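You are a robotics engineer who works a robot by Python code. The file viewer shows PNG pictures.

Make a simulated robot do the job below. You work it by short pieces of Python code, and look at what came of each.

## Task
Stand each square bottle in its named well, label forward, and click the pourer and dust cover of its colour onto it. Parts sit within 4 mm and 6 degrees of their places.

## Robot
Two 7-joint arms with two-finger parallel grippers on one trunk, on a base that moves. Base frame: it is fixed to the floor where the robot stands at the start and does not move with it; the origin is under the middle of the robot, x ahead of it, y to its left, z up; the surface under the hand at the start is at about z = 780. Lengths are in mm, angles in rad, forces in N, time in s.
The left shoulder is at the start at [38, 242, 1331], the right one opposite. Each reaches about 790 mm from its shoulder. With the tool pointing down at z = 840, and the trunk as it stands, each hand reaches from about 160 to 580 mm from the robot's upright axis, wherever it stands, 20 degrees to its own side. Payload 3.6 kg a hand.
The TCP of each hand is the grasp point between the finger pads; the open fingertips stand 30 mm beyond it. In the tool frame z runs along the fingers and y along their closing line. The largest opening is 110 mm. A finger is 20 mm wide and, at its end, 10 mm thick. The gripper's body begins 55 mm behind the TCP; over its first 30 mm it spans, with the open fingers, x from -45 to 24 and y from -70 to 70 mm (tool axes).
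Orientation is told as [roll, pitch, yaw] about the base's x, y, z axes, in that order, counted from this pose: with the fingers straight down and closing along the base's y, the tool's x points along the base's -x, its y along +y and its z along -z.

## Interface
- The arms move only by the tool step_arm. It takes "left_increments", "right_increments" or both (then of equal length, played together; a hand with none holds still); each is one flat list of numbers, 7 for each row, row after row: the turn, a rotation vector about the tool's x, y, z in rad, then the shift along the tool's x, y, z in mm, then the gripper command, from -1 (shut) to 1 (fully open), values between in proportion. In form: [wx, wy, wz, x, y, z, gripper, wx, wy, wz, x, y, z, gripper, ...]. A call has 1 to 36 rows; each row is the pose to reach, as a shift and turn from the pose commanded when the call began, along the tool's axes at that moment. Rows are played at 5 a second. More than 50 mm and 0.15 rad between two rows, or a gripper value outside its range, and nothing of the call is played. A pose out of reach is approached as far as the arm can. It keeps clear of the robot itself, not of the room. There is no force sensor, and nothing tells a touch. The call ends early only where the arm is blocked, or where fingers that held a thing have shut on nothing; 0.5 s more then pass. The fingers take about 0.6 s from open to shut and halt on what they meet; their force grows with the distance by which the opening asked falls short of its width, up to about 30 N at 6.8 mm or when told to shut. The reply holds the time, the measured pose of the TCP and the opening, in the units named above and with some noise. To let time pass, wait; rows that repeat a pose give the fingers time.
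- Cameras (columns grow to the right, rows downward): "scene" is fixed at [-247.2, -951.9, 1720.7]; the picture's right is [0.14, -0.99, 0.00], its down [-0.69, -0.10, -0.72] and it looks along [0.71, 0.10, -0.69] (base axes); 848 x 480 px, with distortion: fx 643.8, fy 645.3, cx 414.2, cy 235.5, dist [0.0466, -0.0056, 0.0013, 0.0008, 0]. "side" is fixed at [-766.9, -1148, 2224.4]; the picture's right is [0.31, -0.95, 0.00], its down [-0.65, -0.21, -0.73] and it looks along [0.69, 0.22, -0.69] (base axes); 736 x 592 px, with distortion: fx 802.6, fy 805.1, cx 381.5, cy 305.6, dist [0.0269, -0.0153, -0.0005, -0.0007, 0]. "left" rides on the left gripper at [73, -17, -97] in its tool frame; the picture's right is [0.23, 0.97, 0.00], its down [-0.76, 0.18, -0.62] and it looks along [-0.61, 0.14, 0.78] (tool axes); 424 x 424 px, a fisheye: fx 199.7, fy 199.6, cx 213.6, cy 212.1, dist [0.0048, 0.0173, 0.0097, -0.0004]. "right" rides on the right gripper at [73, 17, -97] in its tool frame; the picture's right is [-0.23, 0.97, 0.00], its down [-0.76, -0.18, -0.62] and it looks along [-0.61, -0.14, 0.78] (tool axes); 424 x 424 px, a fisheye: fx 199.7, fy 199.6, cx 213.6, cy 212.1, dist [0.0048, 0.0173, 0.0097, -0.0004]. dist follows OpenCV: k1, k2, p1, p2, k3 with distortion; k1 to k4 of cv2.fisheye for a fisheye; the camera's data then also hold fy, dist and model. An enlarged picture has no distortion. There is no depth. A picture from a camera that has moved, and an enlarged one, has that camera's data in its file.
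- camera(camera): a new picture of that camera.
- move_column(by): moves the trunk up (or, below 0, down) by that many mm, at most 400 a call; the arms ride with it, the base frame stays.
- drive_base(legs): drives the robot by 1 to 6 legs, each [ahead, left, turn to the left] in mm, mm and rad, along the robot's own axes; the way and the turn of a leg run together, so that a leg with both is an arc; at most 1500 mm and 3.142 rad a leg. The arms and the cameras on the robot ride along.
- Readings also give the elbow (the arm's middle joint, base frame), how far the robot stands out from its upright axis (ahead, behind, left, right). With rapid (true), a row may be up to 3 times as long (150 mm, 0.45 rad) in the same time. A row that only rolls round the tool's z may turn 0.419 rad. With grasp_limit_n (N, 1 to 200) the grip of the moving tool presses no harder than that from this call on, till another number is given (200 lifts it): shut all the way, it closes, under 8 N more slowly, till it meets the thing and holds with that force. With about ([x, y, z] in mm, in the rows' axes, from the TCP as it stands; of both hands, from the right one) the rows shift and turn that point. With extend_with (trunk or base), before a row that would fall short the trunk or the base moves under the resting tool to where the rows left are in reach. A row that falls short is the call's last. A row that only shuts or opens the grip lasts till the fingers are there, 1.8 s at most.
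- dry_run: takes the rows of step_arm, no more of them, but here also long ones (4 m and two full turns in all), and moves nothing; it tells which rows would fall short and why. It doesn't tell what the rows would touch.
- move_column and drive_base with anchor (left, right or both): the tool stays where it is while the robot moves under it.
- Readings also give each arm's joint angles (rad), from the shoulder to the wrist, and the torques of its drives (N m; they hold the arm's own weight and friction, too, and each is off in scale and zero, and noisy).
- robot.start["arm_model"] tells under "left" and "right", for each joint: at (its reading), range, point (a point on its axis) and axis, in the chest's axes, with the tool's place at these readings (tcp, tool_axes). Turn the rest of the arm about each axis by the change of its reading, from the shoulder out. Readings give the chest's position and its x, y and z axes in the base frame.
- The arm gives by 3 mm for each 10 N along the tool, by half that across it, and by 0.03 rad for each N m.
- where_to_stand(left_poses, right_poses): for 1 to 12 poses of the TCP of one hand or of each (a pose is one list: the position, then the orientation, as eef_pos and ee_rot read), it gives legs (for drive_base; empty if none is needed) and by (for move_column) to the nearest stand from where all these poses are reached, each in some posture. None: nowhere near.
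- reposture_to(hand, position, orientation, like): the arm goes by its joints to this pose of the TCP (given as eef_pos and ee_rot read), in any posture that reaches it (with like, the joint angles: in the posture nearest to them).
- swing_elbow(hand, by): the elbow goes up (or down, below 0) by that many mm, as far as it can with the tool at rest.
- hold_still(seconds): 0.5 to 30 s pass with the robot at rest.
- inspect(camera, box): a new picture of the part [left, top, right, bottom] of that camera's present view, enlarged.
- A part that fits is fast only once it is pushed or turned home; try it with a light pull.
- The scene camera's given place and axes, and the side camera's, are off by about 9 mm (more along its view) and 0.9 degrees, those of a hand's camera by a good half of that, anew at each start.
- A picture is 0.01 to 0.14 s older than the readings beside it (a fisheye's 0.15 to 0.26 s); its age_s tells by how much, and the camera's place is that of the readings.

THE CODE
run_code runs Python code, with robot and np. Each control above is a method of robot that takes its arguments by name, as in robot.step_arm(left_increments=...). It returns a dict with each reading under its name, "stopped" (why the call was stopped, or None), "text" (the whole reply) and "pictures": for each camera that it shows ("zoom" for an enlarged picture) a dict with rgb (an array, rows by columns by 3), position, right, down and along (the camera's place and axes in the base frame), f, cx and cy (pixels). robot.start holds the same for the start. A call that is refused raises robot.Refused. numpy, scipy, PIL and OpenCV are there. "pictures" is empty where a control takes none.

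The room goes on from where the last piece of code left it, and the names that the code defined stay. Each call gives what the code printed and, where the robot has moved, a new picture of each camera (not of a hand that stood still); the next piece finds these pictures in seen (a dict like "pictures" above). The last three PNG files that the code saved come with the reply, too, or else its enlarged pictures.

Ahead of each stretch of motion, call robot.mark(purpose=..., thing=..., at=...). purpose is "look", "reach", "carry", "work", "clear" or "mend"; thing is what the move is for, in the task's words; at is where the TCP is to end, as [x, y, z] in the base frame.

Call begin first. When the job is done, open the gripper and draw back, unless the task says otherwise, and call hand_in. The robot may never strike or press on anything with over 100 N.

Request:
begin()

```text
The code runs in /workdir/runs/start0.
time: 0.0
left_eef_pos: [347.5, -30.1, 1120.1]
left_ee_rot: [0.0, 0.0, 0.0]
left_gripper_width: 109.9
left_joint angles: [1.651, 0.145, -1.665, 1.831, 2.129, -1.778, 2.238]
left_joint torques: [13.36, 0.37, 8.73, 0.53, -0.02, 0.13, -0.06]
left_elbow: [352.9, 259.7, 1334.7]
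right_eef_pos: [415.5, -390.3, 1096.5]
right_ee_rot: [0.001, 0.0, 0.001]
right_gripper_width: 109.8
right_joint angles: [1.014, -0.363, 0.965, 1.855, 0.887, 2.735, 0.763]
right_joint torques: [15.53, 0.88, -4.89, 3.47, 0.08, -0.26, 0.2]
right_elbow: [293.5, -153.4, 1171.4]
trunk travel left (down, up): [-445.0, 318.0]
robot x, y, heading: [-0.6, 1.6, -0.0]
stands out: [474.0, 320.0, 313.0, 461.0]
chest position: [17.9, -0.4, 1330.6]
chest axes: [[0.9988, 0.0, -0.0496], [0.0, 1.0, 0.0001], [0.0496, -0.0001, 0.9988]]
at 0 s; pictures: scene, right, left, side
```

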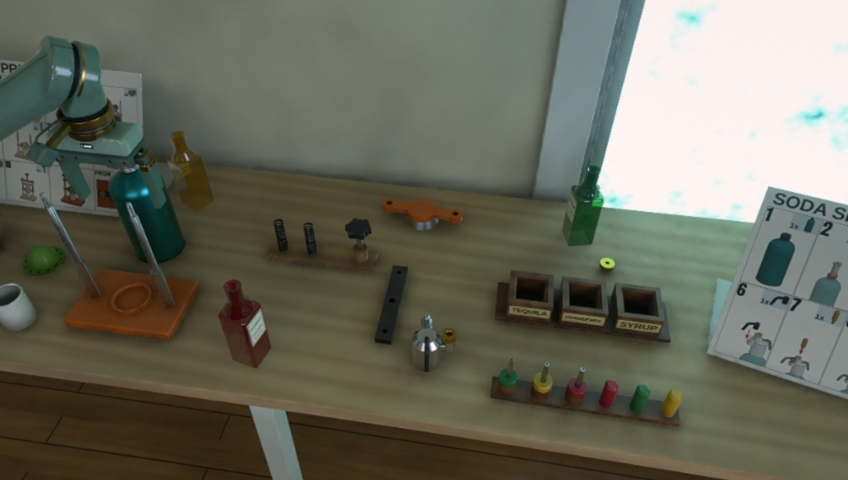

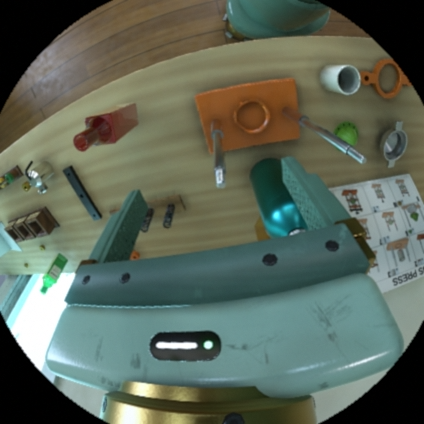

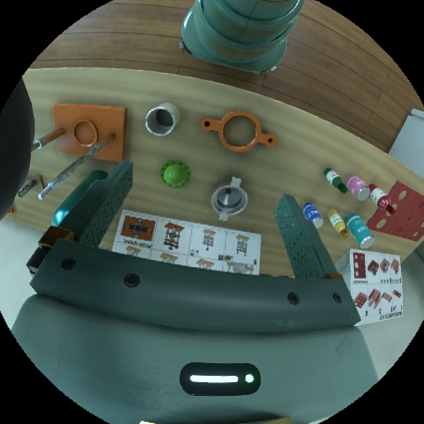

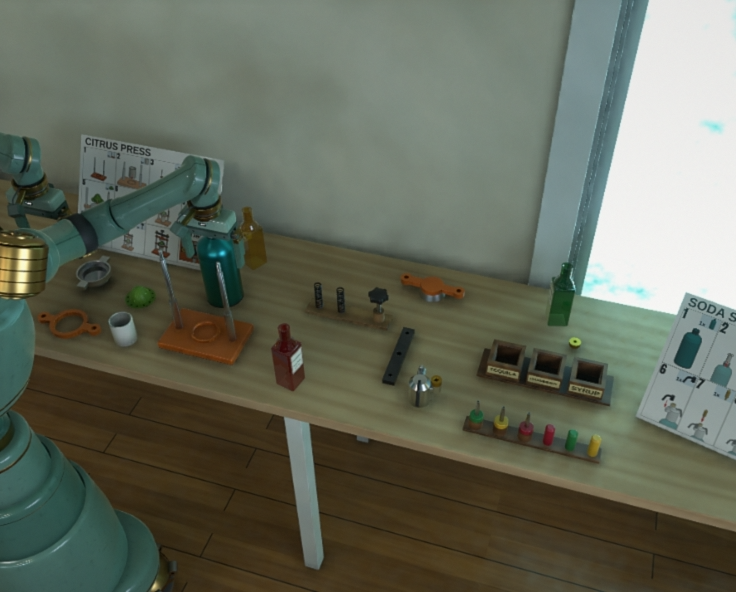

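```python
print(robot.start.keys())
print(robot.start['arm_model'])
for k,v in robot.start['pictures'].items():
    print(k,{a:b for a,b in v.items() if a!='rgb'})
Z={}
Z['rack']=robot.inspect(camera='scene',box=[480,250,690,430])['pictures']['zoom']
Z['red']=robot.inspect(camera='scene',box=[195,270,295,380])['pictures']['zoom']
Z['green']=robot.inspect(camera='scene',box=[535,155,635,265])['pictures']['zoom']
print({a:b for a,b in Z['rack'].items() if a!='rgb'},Z['rack']['rgb'].shape)
```

```text
dict_keys(['stopped', 'text', 'time', 'left_eef_pos', 'left_ee_rot', 'left_gripper_width', 'left_joint angles', 'left_joint torques', 'left_elbow', 'right_eef_pos', 'right_ee_rot', 'right_gripper_width', 'right_joint angles', 'right_joint torques', 'right_elbow', 'trunk travel left (down, up)', 'robot x, y, heading', 'stands out', 'chest position', 'chest axes', 'pictures', 'arm_model'])
{'left': {'at': [1.65091, 0.14469, -1.66522, 1.83172, 2.12983, -1.77936, 2.23838], 'range': [[-1.15192, 2.96706], [-0.40143, 2.56563], [-2.56563, 2.56563], [0.03491, 2.51327], [-2.86234, 2.86234], [-2.86234, 2.86234], [-3.00197, 3.00197]], 'point': [[19.4, 173.8, 0.2], [19.4, 241.8, 0.2], [111.7, 255.3, 7.7], [331.5, 258.1, 22.7], [350.4, 163.6, 15.1], [329.1, -30.1, -4.5], [331.8, -30.1, -59.5]], 'axis': [[0.0, -1.0, 0.0001], [-0.0806, 0.0001, 0.9967], [-0.9863, -0.1442, -0.0797], [0.0667, 0.0933, -0.9934], [0.1089, 0.989, 0.1002], [-0.7042, 0.5361, 0.4655], [-0.0499, 0.0003, 0.9988]], 'slides': [False, False, False, False, False, False, False], 'tcp': [338.6, -30.2, -194.3], 'tool_axes': [[-0.9988, -0.0002, -0.0499], [-0.0002, 1.0, -0.0003], [0.0499, -0.0003, -0.9988]]}, 'right': {'at': [1.01421, -0.36338, 0.96534, 1.85459, 0.8861, 2.73493, 0.76306], 'range': [[-1.15192, 2.96706], [-0.40143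, 2.56563], [-2.56563, 2.56563], [0.03491, 2.51327], [-2.86234, 2.86234], [-2.86234, 2.86234], [-3.00197, 3.00197]], 'point': [[19.4, -173.6, 0.3], [19.4, -241.6, 0.3], [93.7, -208.3, -45.9], [283.0, -153.1, -144.1], [337.8, -226.6, -113.4], [397.4, -390.6, -24.4], [400.2, -390.6, -79.4]], 'axis': [[0.0, -1.0, 0.0001], [-0.5279, -0.0001, -0.8493], [0.7938, 0.3554, -0.4935], [-0.2623, -0.5321, -0.8051], [0.3045, -0.8373, 0.4542], [0.6229, -0.6256, -0.4697], [0.0502, 0.0002, -0.9987]], 'slides': [False, False, False, False, False, False, False], 'tcp': [407.0, -390.5, -214.2], 'tool_axes': [[-0.9987, -0.0002, -0.0502], [-0.0002, 1.0, 0.0002], [0.0502, 0.0002, -0.9987]]}}
scene {'position': array([-247.2, -951.9, 1720.7]), 'right': array([ 0.1422, -0.9898,  0.    ]), 'down': array([-0.6879, -0.0989, -0.719 ]), 'along': array([ 0.7117,  0.1023, -0.695 ]), 'f': 643.8, 'cx': 414.2, 'cy': 235.5, 'fy': 645.3, 'dist': array([ 0.0466, -0.0056,  0.0013,  0.0008,  0.    ]), 'model': 'radial', 'age_s': 0.083}
right {'position': array([ 341.5, -372.9, 1194.5]), 'right': array([0.2274, 0.9738, 0.0014]), 'down': array([ 0.7617, -0.1788,  0.6228]), 'along': array([ 0.6068, -0.1405, -0.7824]), 'f': 199.7, 'cx': 213.6, 'cy': 212.1, 'fy': 199.6, 'dist': array([ 0.0048,  0.0173,  0.0097, -0.0004]), 'model': 'fisheye', 'age_s': 0.183}
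left {'position': array([ 273.8,  -46.8, 1217.9]), 'right': array([-2.282e-01,  9.736e-01, -3.000e-04]), 'down': array([0.7618, 0.1788, 0.6226]), 'along': array([ 0.6062,  0.1419, -0.7825]), 'f': 199.7, 'cx': 213.6, 'cy': 212.1, 'fy': 199.6, 'dist': array([ 0.0048,  0.0173,  0.0097, -0.0004]), 'model': 'fisheye', 'age_s': 0.184}
side {'position': array([ -766.9, -1148. ,  2224.4]), 'right': array([ 0.3054, -0.9522,  0.    ]), 'down': array([-0.6544, -0.2099, -0.7264]), 'along': array([ 0.6917,  0.2218, -0.6873]), 'f': 802.6, 'cx': 381.5, 'cy': 305.6, 'fy': 805.1, 'dist': array([ 0.0269, -0.0153, -0.0005, -0.0007,  0.    ]), 'model': 'radial', 'age_s': 0.094}
{'position': array([-247.2, -951.9, 1720.7]), 'right': array([ 0.1422, -0.9898,  0.    ]), 'down': array([-0.6879, -0.0989, -0.719 ]), 'along': array([ 0.7117,  0.1023, -0.695 ]), 'f': 1736.6, 'cx': -32.9, 'cy': -38.4, 'age_s': 0.083} (482, 848, 3)
at 0 s; pictures: 002_zoom.png, 003_zoom.png, 004_zoom.png
```

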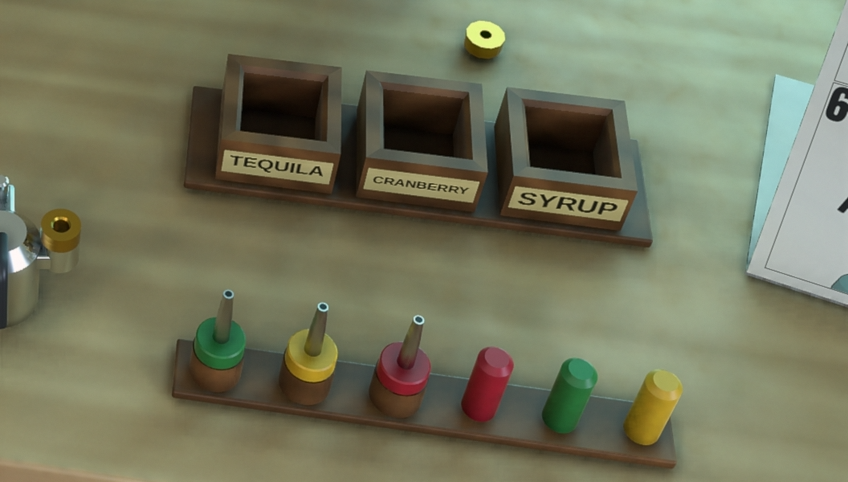

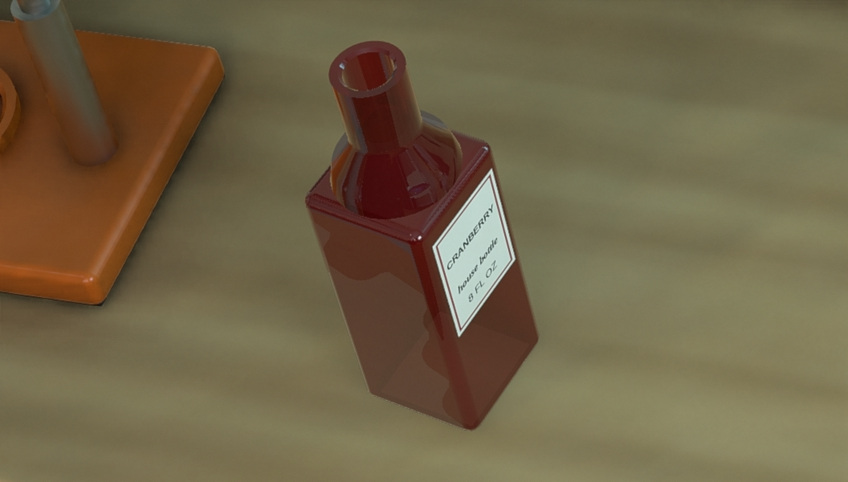

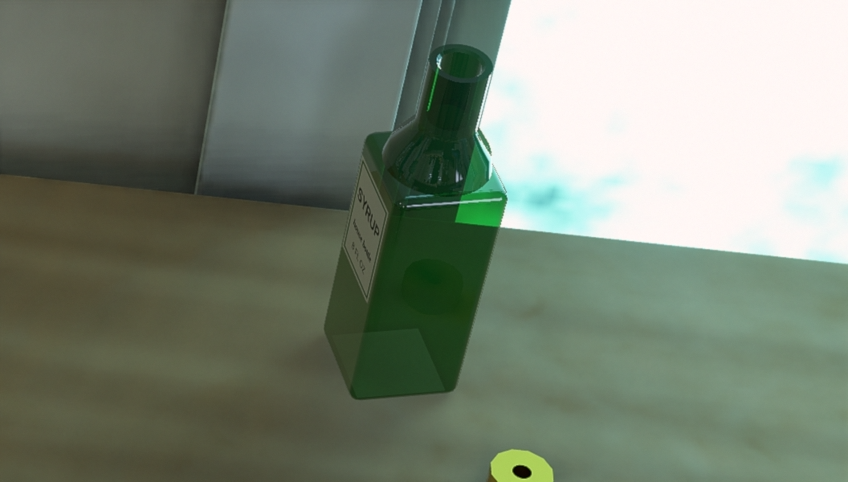

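```python
Z['yellow']=robot.inspect(camera='scene',box=[135,120,235,220])['pictures']['zoom']
Z['yellow_s']=robot.inspect(camera='side',box=[200,190,300,290])['pictures']['zoom']
Z['pourers']=robot.inspect(camera='scene',box=[485,345,615,420])['pictures']['zoom']
```

```text
at 0 s; pictures: 005_zoom.png, 006_zoom.png, 007_zoom.png
```

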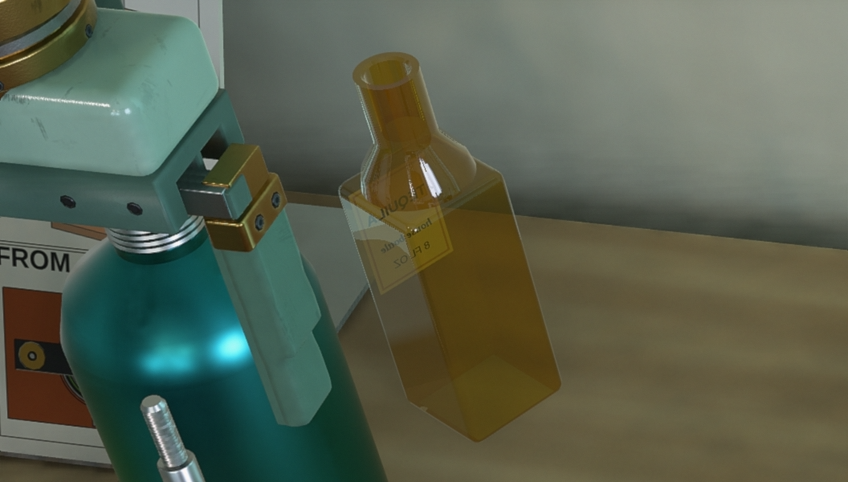

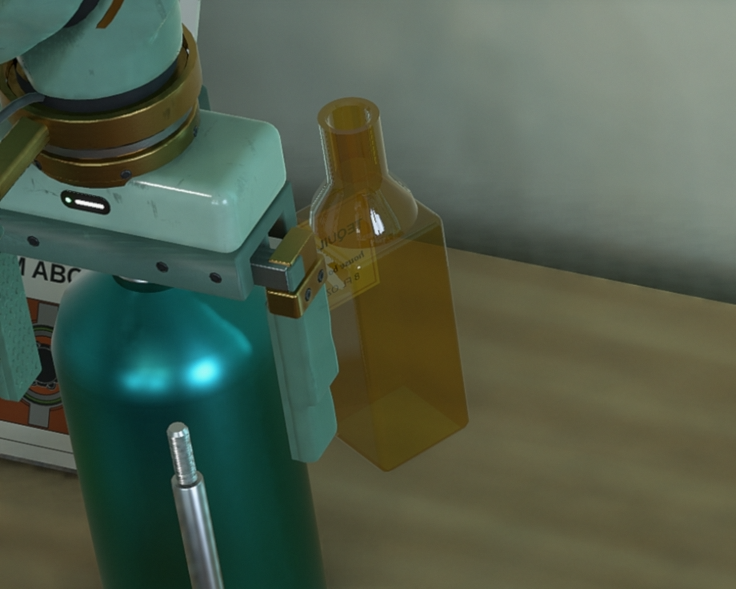

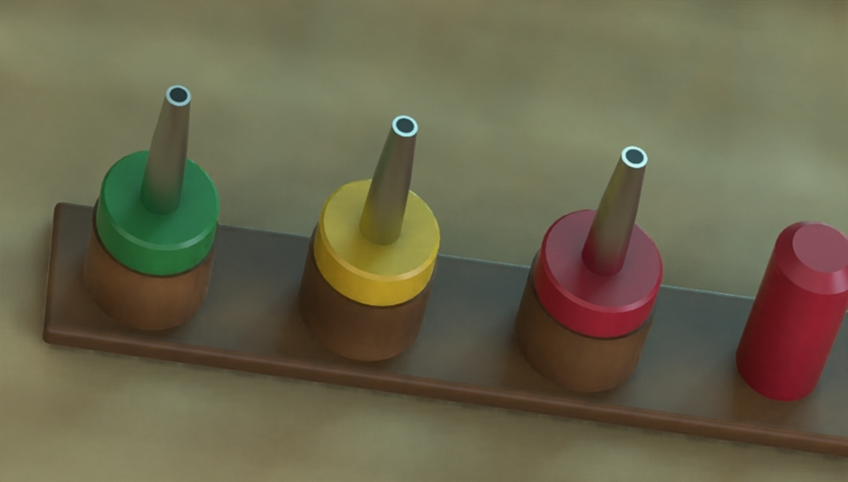

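```python
Z['rack_s']=robot.inspect(camera='side',box=[455,325,625,470])['pictures']['zoom']
Z['red_s']=robot.inspect(camera='side',box=[240,310,340,400])['pictures']['zoom']
Z['green_s']=robot.inspect(camera='side',box=[515,250,615,350])['pictures']['zoom']
```

```text
at 0 s; pictures: 008_zoom.png, 009_zoom.png, 010_zoom.png
```

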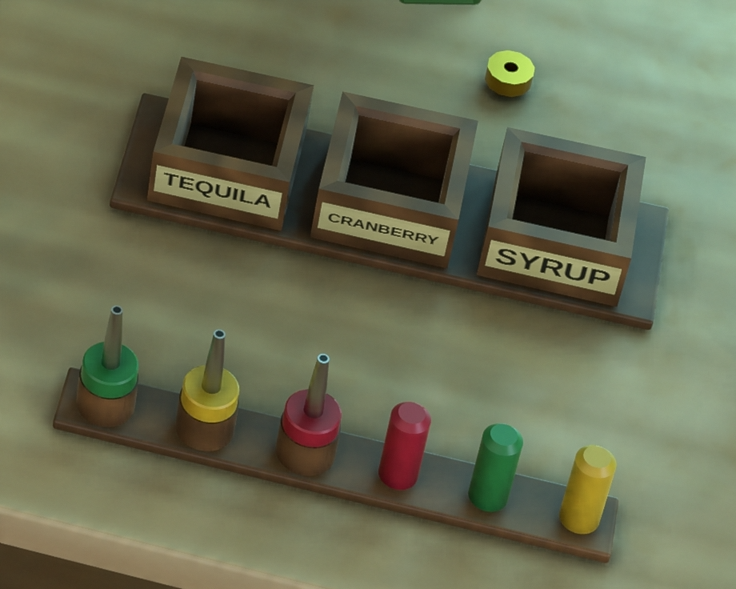

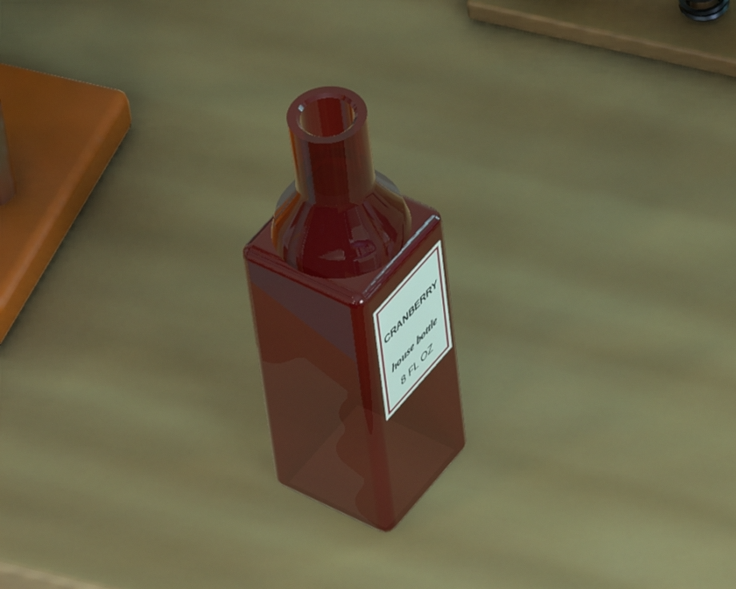

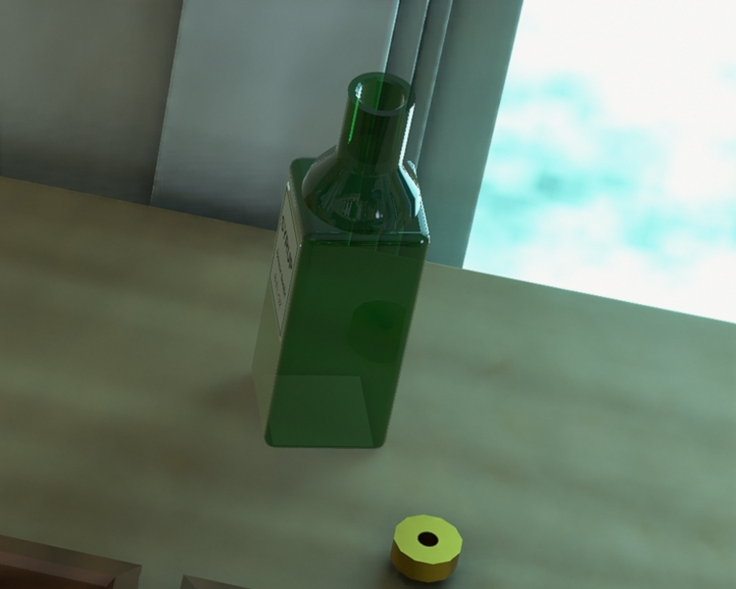

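```python
import cv2
from PIL import Image, ImageDraw
from scipy.spatial.transform import Rotation as Rot, Slerp
from scipy.optimize import least_squares
np.set_printoptions(precision=2,suppress=True,linewidth=160)
def camR(p): return np.array([p['right'],p['down'],p['along']],float).T
def Kof(p): return np.array([[p['f'],0,p['cx']],[0,p.get('fy',p['f']),p['cy']],[0,0,1.]])
def ray_c(p,uv):
    uv=np.array(uv,float).reshape(-1,1,2)
    m=p.get('model')
    if m=='fisheye': n=cv2.fisheye.undistortPoints(uv,Kof(p),np.array(p['dist'],float))
    elif m=='radial': n=cv2.undistortPoints(uv,Kof(p),np.array(p['dist'],float))
    else: n=cv2.undistortPoints(uv,Kof(p),None)
    n=n.reshape(-1,2); d=np.c_[n,np.ones(len(n))]
    return d/np.linalg.norm(d,axis=1)[:,None]
def ray(p,uv): return np.array(p['position'],float),(camR(p)@ray_c(p,uv)[0])
def onz(p,uv,z):
    o,d=ray(p,uv); return o+d*(z-o[2])/d[2]
def proj(p,X):
    X=np.array(X,float).reshape(-1,3); c=(X-p['position'])@camR(p)
    m=p.get('model')
    if m=='fisheye':
        r=np.hypot(c[:,0],c[:,1])+1e-12; th=np.arctan2(r,c[:,2]); k=p['dist']
        td=th*(1+k[0]*th**2+k[1]*th**4+k[2]*th**6+k[3]*th**8)
        return np.c_[p['f']*td*c[:,0]/r+p['cx'],p['fy']*td*c[:,1]/r+p['cy']]
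    return cv2.projectPoints(c,np.zeros(3),np.zeros(3),Kof(p),np.array(p['dist'],float) if m else None)[0].reshape(-1,2)
def tri(obs):
    A=np.zeros((3,3));b=np.zeros(3);rs=[]
    for p,uv in obs:
        o,d=ray(p,uv);M=np.eye(3)-np.outer(d,d);A+=M;b+=M@o;rs.append((o,M))
    X=np.linalg.solve(A,b)
    return X,[round(float(np.linalg.norm(M@(X-o))),1) for o,M in rs]
pairs={'red top':('red',(367,68),'red_s',(327,114)),'red b':('red',(473,431),'red_s',(388,532)),
'green top':('green',(461,63),'green_s',(381,94)),'green b':('green',(354,400),'green_s',(268,447)),
'yel top':('yellow',(386,71),'yellow_s',(349,115)),'yel b':('yellow',(477,442),'yellow_s',(388,472)),
'gp tip':('rack',(228.5,294),'rack_s',(117,310)),'yp tip':('rack',(323,307),'rack_s',(219.5,334)),'rp tip':('rack',(418.5,320),'rack_s',(323,358)),
'rack fl':('rack',(185,189),'rack_s',(110,208)),'rack fr':('rack',(652,246),'rack_s',(652,329)),
'washer':('rack',(485.5,34),'rack_s',(511,67))}
for k,(a,u,b,v) in pairs.items():
    print(k,tri([(Z[a],u),(Z[b],v)]),onz(Z[a],u,780),onz(Z[b],v,780))
P0=robot.start['pictures']
Image.fromarray(P0['right']['rgb']).resize((1272,1272),Image.LANCZOS).save('r.png')
Z['r0a']=robot.inspect(camera='right',box=[60,80,160,180])['pictures']['zoom']
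Z['r0b']=robot.inspect(camera='right',box=[0,150,110,300])['pictures']['zoom']
Image.fromarray(Z['r0a']['rgb']).save('a.png');Image.fromarray(Z['r0b']['rgb']).save('b.png')
print({a:b for a,b in Z['r0a'].items() if a!='rgb'},Z['r0a']['rgb'].shape)
```

```text
red top (array([ 607.16, -434.04,  691.84]), [6.1, 6.1]) [ 528.43 -483.58  780.  ] [ 534.11 -469.88  780.  ]
red b (array([ 405.21, -549.79,  698.26]), [8.3, 8.3]) [ 351.35 -590.16  780.  ] [ 344.57 -573.32  780.  ]
green top (array([  662.78, -1128.22,  1041.91]), [8.0, 8.0]) [  996.2  -1196.87   780.  ] [  994.31 -1121.29   780.  ]
green b (array([  621.9 , -1112.23,   890.63]), [4.9, 4.9]) [  729.74 -1133.14   780.  ] [  744.76 -1108.87   780.  ]
yel top (array([1000.63, -159.18,  759.43]), [12.0, 12.0]) [ 989.76 -177.45  780.  ] [ 960.55 -170.91  780.  ]
yel b (array([1233.39,   -7.91,  278.64]), [4.5, 4.5]) [ 722.5  -333.55  780.  ] [ 713.6 -304.4  780. ]
gp tip (array([  317.15, -1012.46,   937.41]), [1.6, 1.6]) [  432.3  -1026.04   780.  ] [ 448.01 -994.72  780.  ]
yp tip (array([  320.8 , -1064.42,   932.22]), [0.6, 0.6]) [  430.84 -1086.85   780.  ] [  448.53 -1053.95   780.  ]
rp tip (array([  323.72, -1116.66,   928.1 ]), [0.6, 0.6]) [  429.5  -1147.53   780.  ] [  449.23 -1112.92   780.  ]
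rack fl (array([ 424.82, -987.71,  890.45]), [1.0, 1.0]) [ 515.07 -993.44  780.  ] [ 522.64 -973.59  780.  ]
rack fr (array([  459.74, -1279.5 ,   849.61]), [3.8, 3.8]) [  511.06 -1304.07   780.  ] [  527.11 -1287.01   780.  ]
washer (array([  593.4 , -1179.53,   887.61]), [4.9, 4.9]) [  694.14 -1207.9    780.  ] [  710.5  -1182.13   780.  ]
{'position': array([ 341.5, -372.9, 1194.5]), 'right': array([0.23, 0.97, 0.  ]), 'down': array([ 0.76, -0.18,  0.62]), 'along': array([ 0.61, -0.14, -0.78]), 'f': 489.6, 'cx': 559.7, 'cy': 493.3, 'age_s': 0.183} (424, 424, 3)
at 0 s; pictures: r.png, a.png, b.png
```

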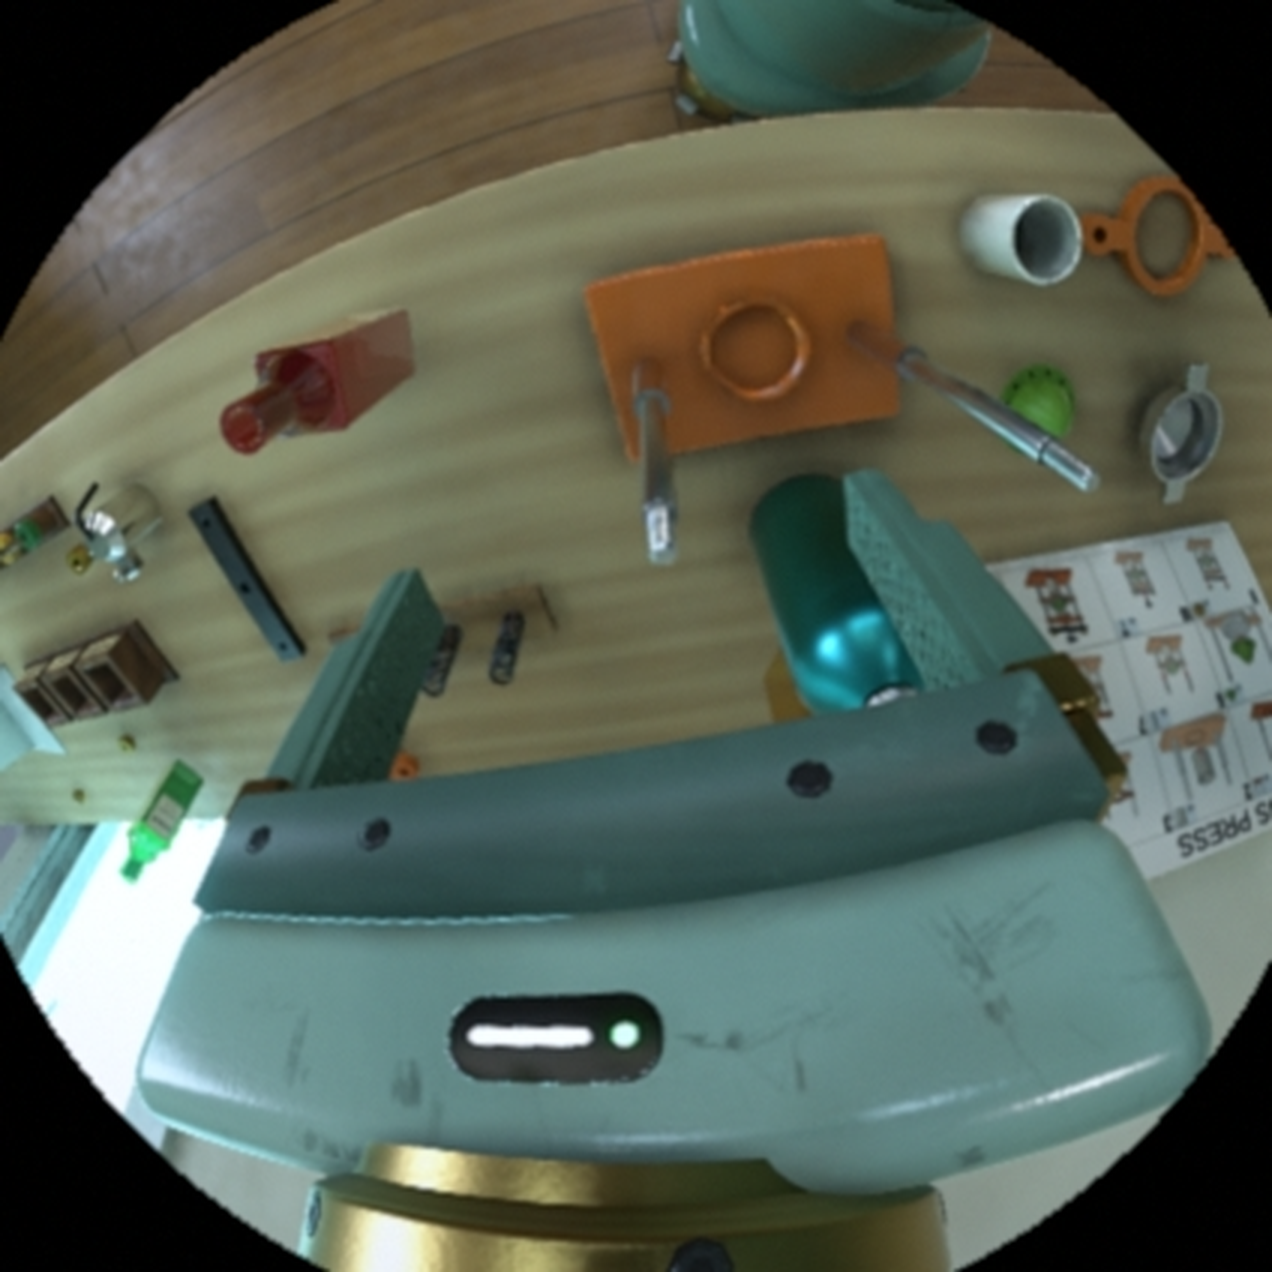

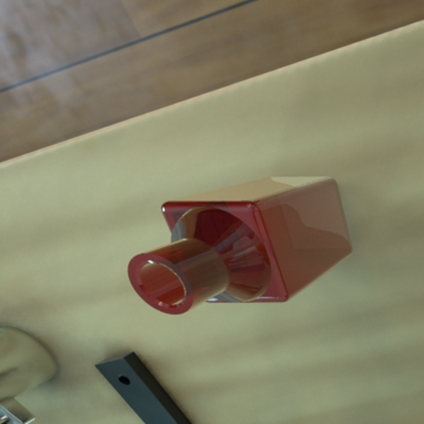

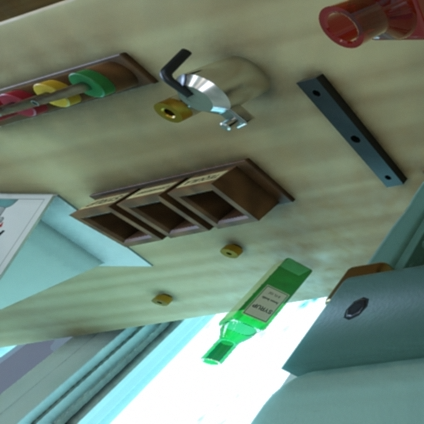

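```python
R0=np.diag([-1.,1,-1])
def Rtool(rpy): return Rot.from_euler('xyz',rpy).as_matrix()@R0
def rpy_of(R): return Rot.from_matrix(R@R0).as_euler('xyz')
POSE=0
def zoom(name,cam,box,save=True,scale=None):
    r=robot.inspect(camera=cam,box=[int(round(b)) for b in box]); p=r['pictures']['zoom']; p['cam']=cam; p['pose']=POSE
    Z[name]=p
    if save:
        im=Image.fromarray(p['rgb'])
        if cam in('left','right'): im=im.resize((848,848),Image.LANCZOS)
        im.save(name+'.png')
    return r
for k in Z: Z[k]['cam']='side' if k.endswith('_s') else ('right' if k.startswith('r0') else 'scene'); Z[k]['pose']=0
r=zoom('press','scene',[0,185,210,345]); print(r.keys(), r['text'])
zoom('press_s','side',[30,240,260,370])
zoom('press_r','right',[185,50,375,200]);
```

```text
dict_keys(['stopped', 'text', '3.03 times; it has an f, cx and cy of its own', 'pictures']) 3.03 times; it has an f, cx and cy of its own
at 0 s; pictures: press.png, press_s.png, press_r.png
```

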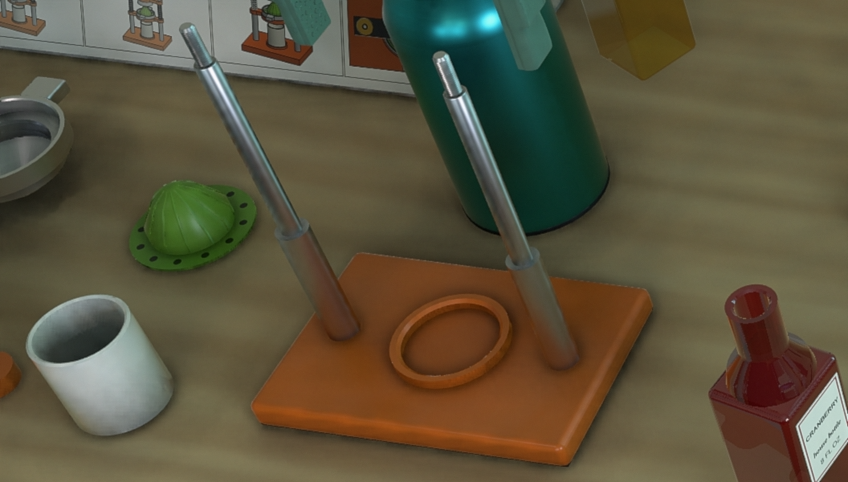

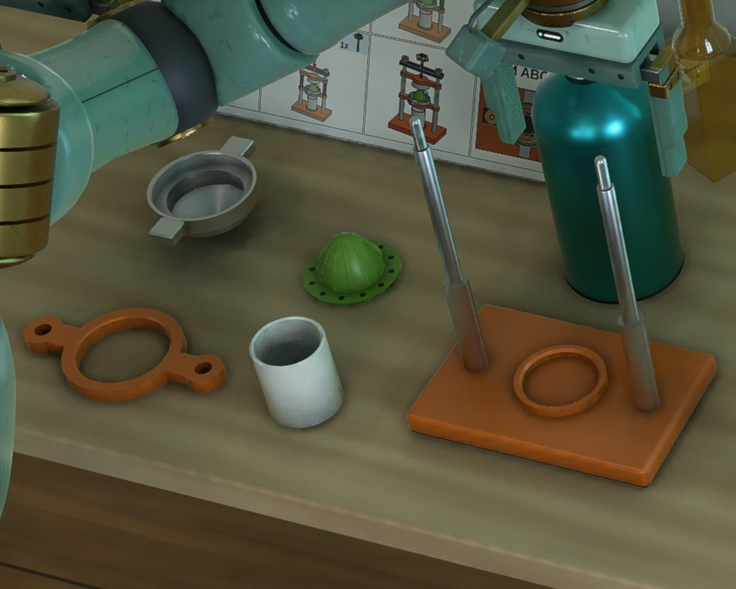

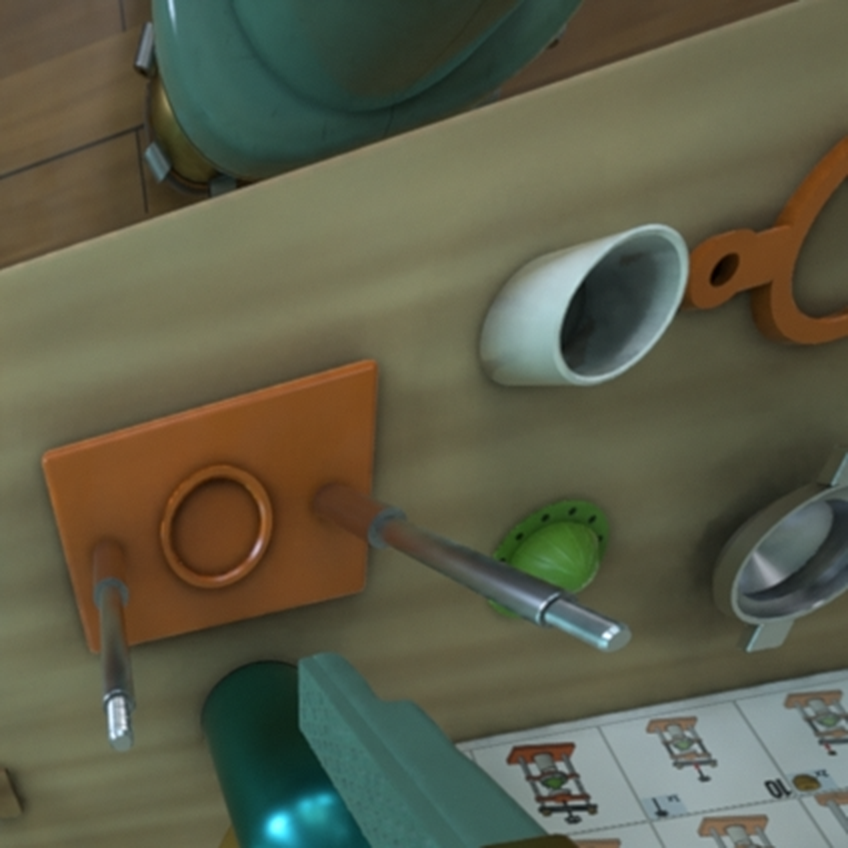

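```python
zoom('mid','scene',[300,190,520,375])
zoom('mid_s','side',[300,265,490,415])
zoom('mid_r','right',[15,150,110,230]);
```

```text
at 0 s; pictures: mid.png, mid_s.png, mid_r.png
```

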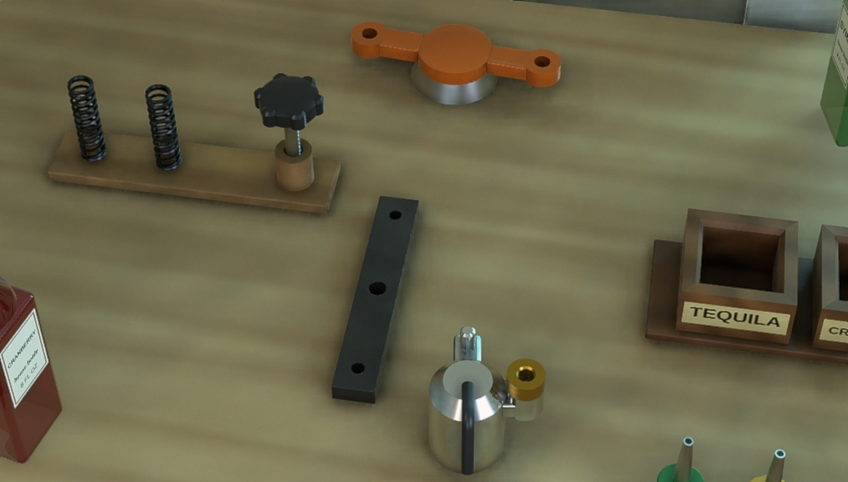

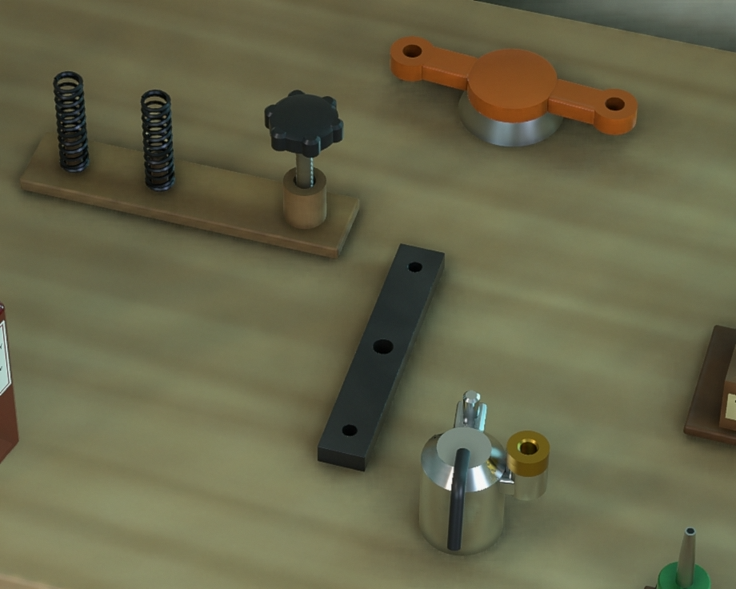

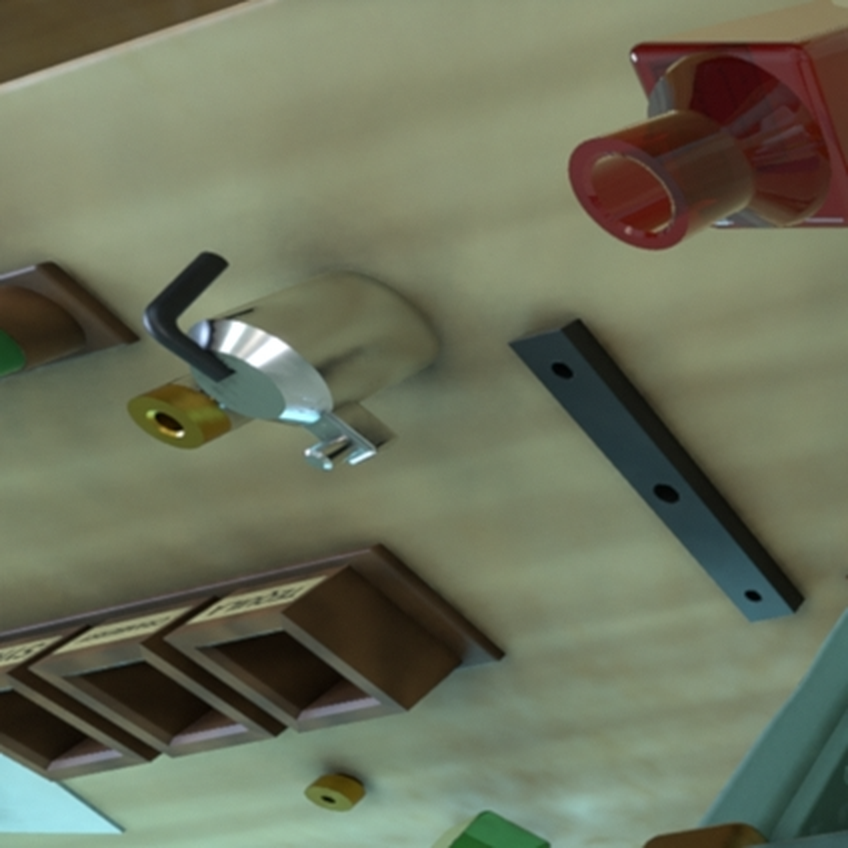

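```python
zoom('grip','scene',[20,110,190,215])
zoom('grip_s','side',[160,195,260,280])
zoom('press_l','left',[110,90,290,230]);
```

```text
at 0 s; pictures: grip.png, grip_s.png, press_l.png
```

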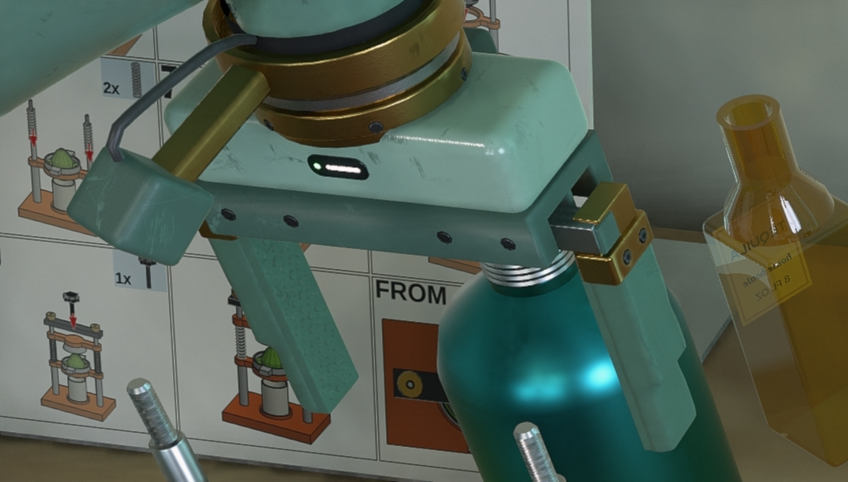

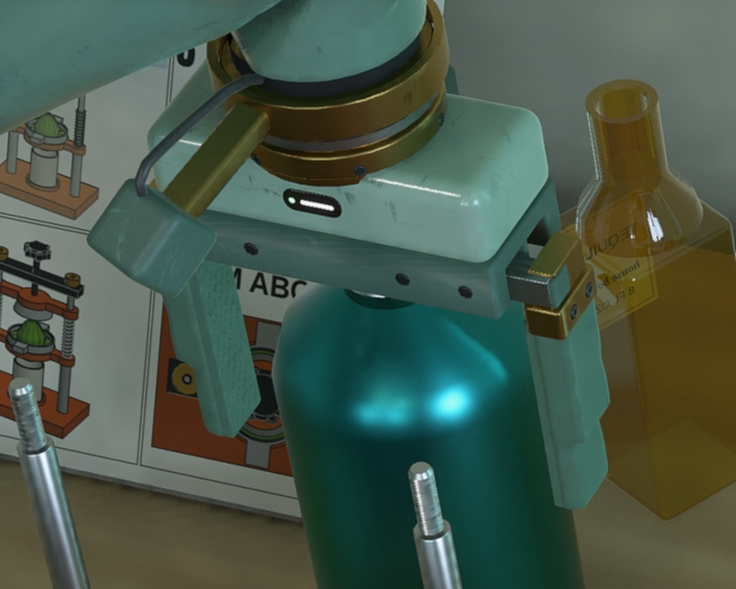

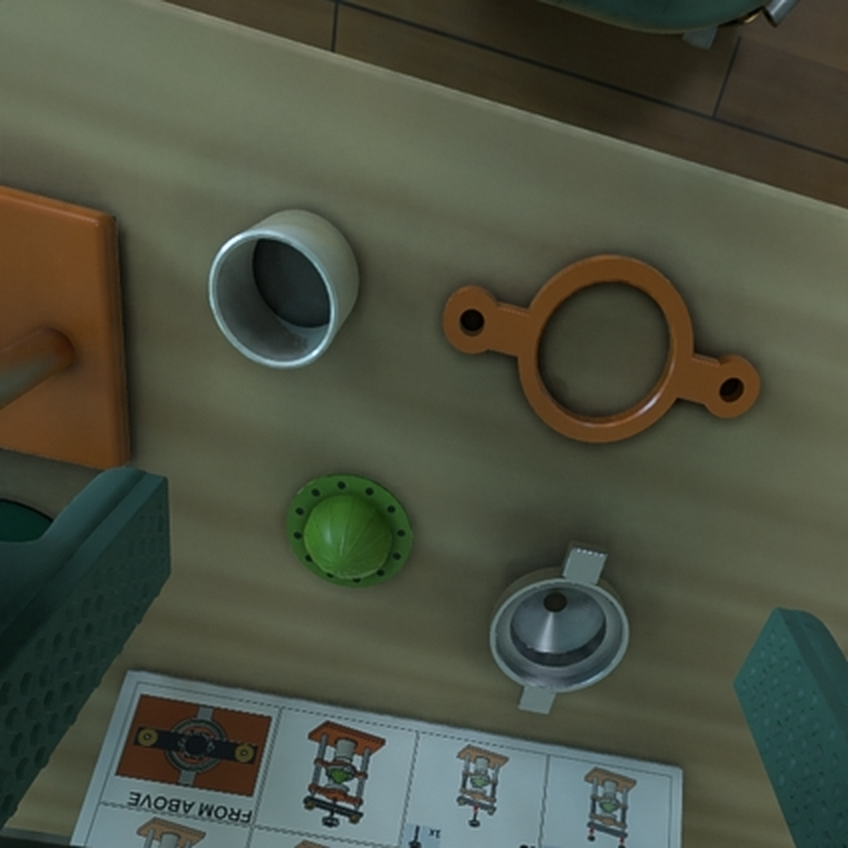

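```python
zoom('f1_r','right',[105,175,165,235])
zoom('f2_r','right',[265,140,325,200])
zoom('press2_l','left',[20,95,140,215]);
```

```text
at 0 s; pictures: f1_r.png, f2_r.png, press2_l.png
```

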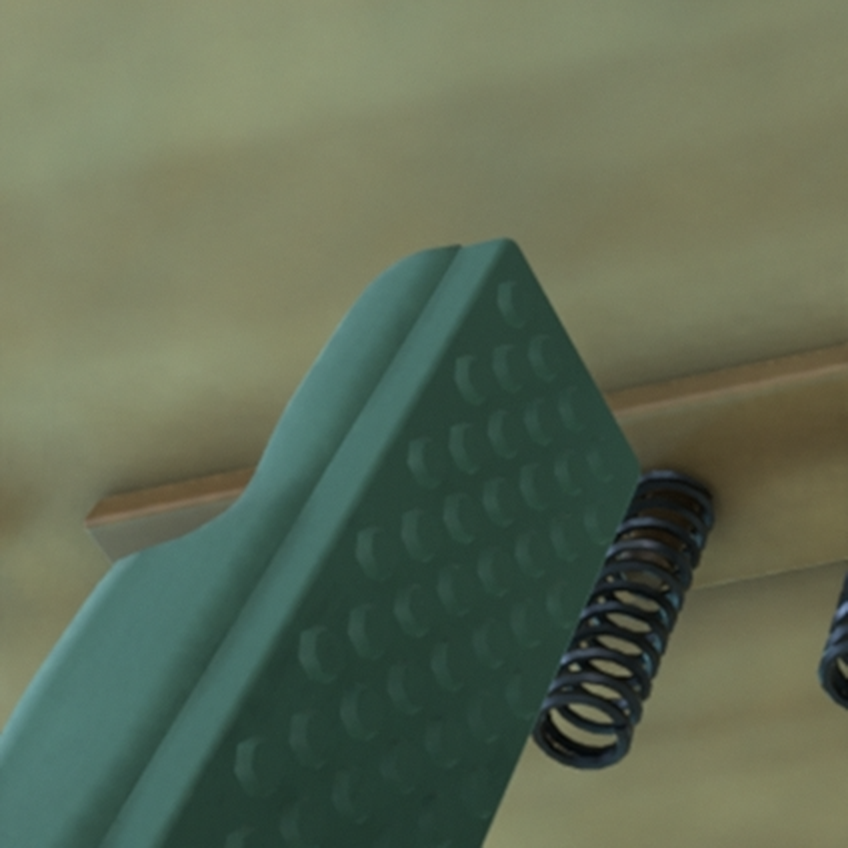

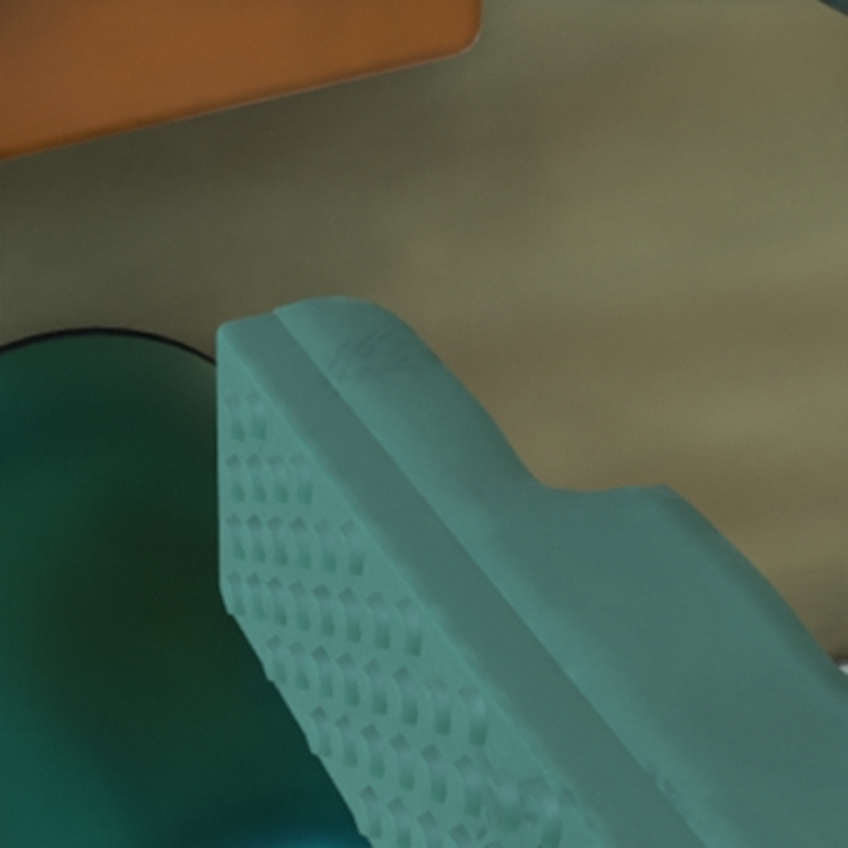

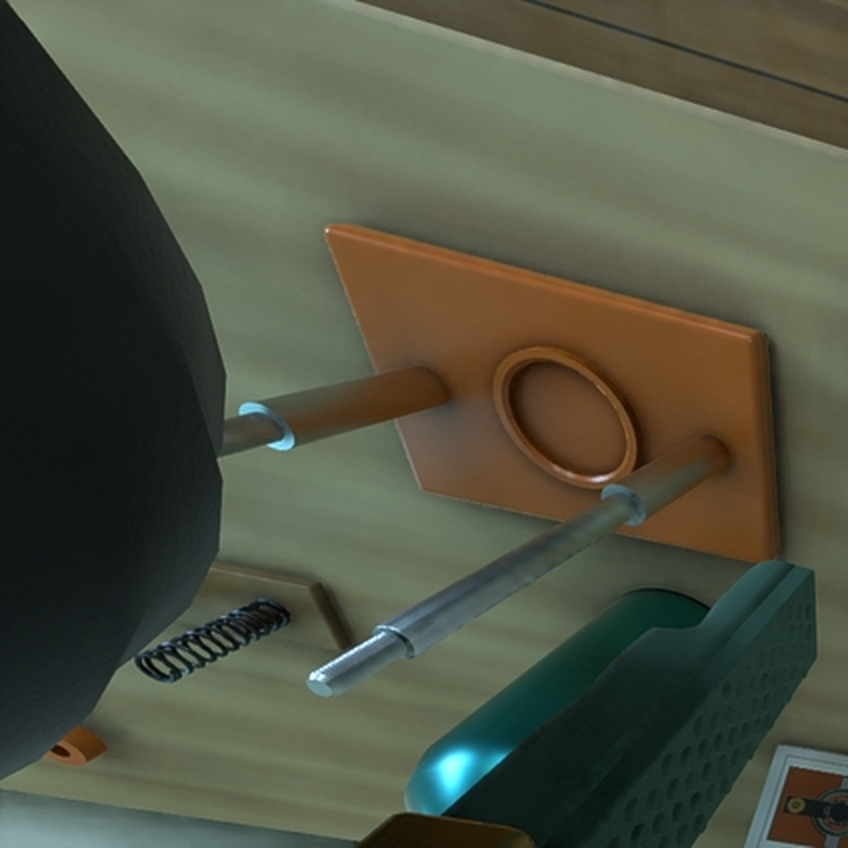

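```python
def montage(names,fn,size=424,cols=3):
    rows=(len(names)+cols-1)//cols
    M=Image.new('RGB',(size*cols,size*rows))
    for i,n in enumerate(names): M.paste(Image.fromarray(Z[n]['rgb']).resize((size,size)),((i%cols)*size,(i//cols)*size))
    M.save(fn)
nm=[]
for cam,L in (('right',[(86,279),(125,278),(270,259),(332,245),(208,345)]),('left',[(68,264),(132,280),(293,298),(338,298),(249,378)])):
    nm=[]
    for n,(u,v) in zip(['s1','s2','s3','s4','led'],L):
        zoom(n+'_'+cam,cam,[u-25,v-25,u+25,v+25],save=False); nm.append(n+'_'+cam)
    if cam=='left':
        zoom('f1_l','left',[100,145,160,205],save=False);zoom('f2_l','left',[255,175,315,235],save=False); nm+=['f1_l','f2_l']
    montage(nm,cam+'_m.png')
```

```text
at 0 s; pictures: right_m.png, left_m.png
```

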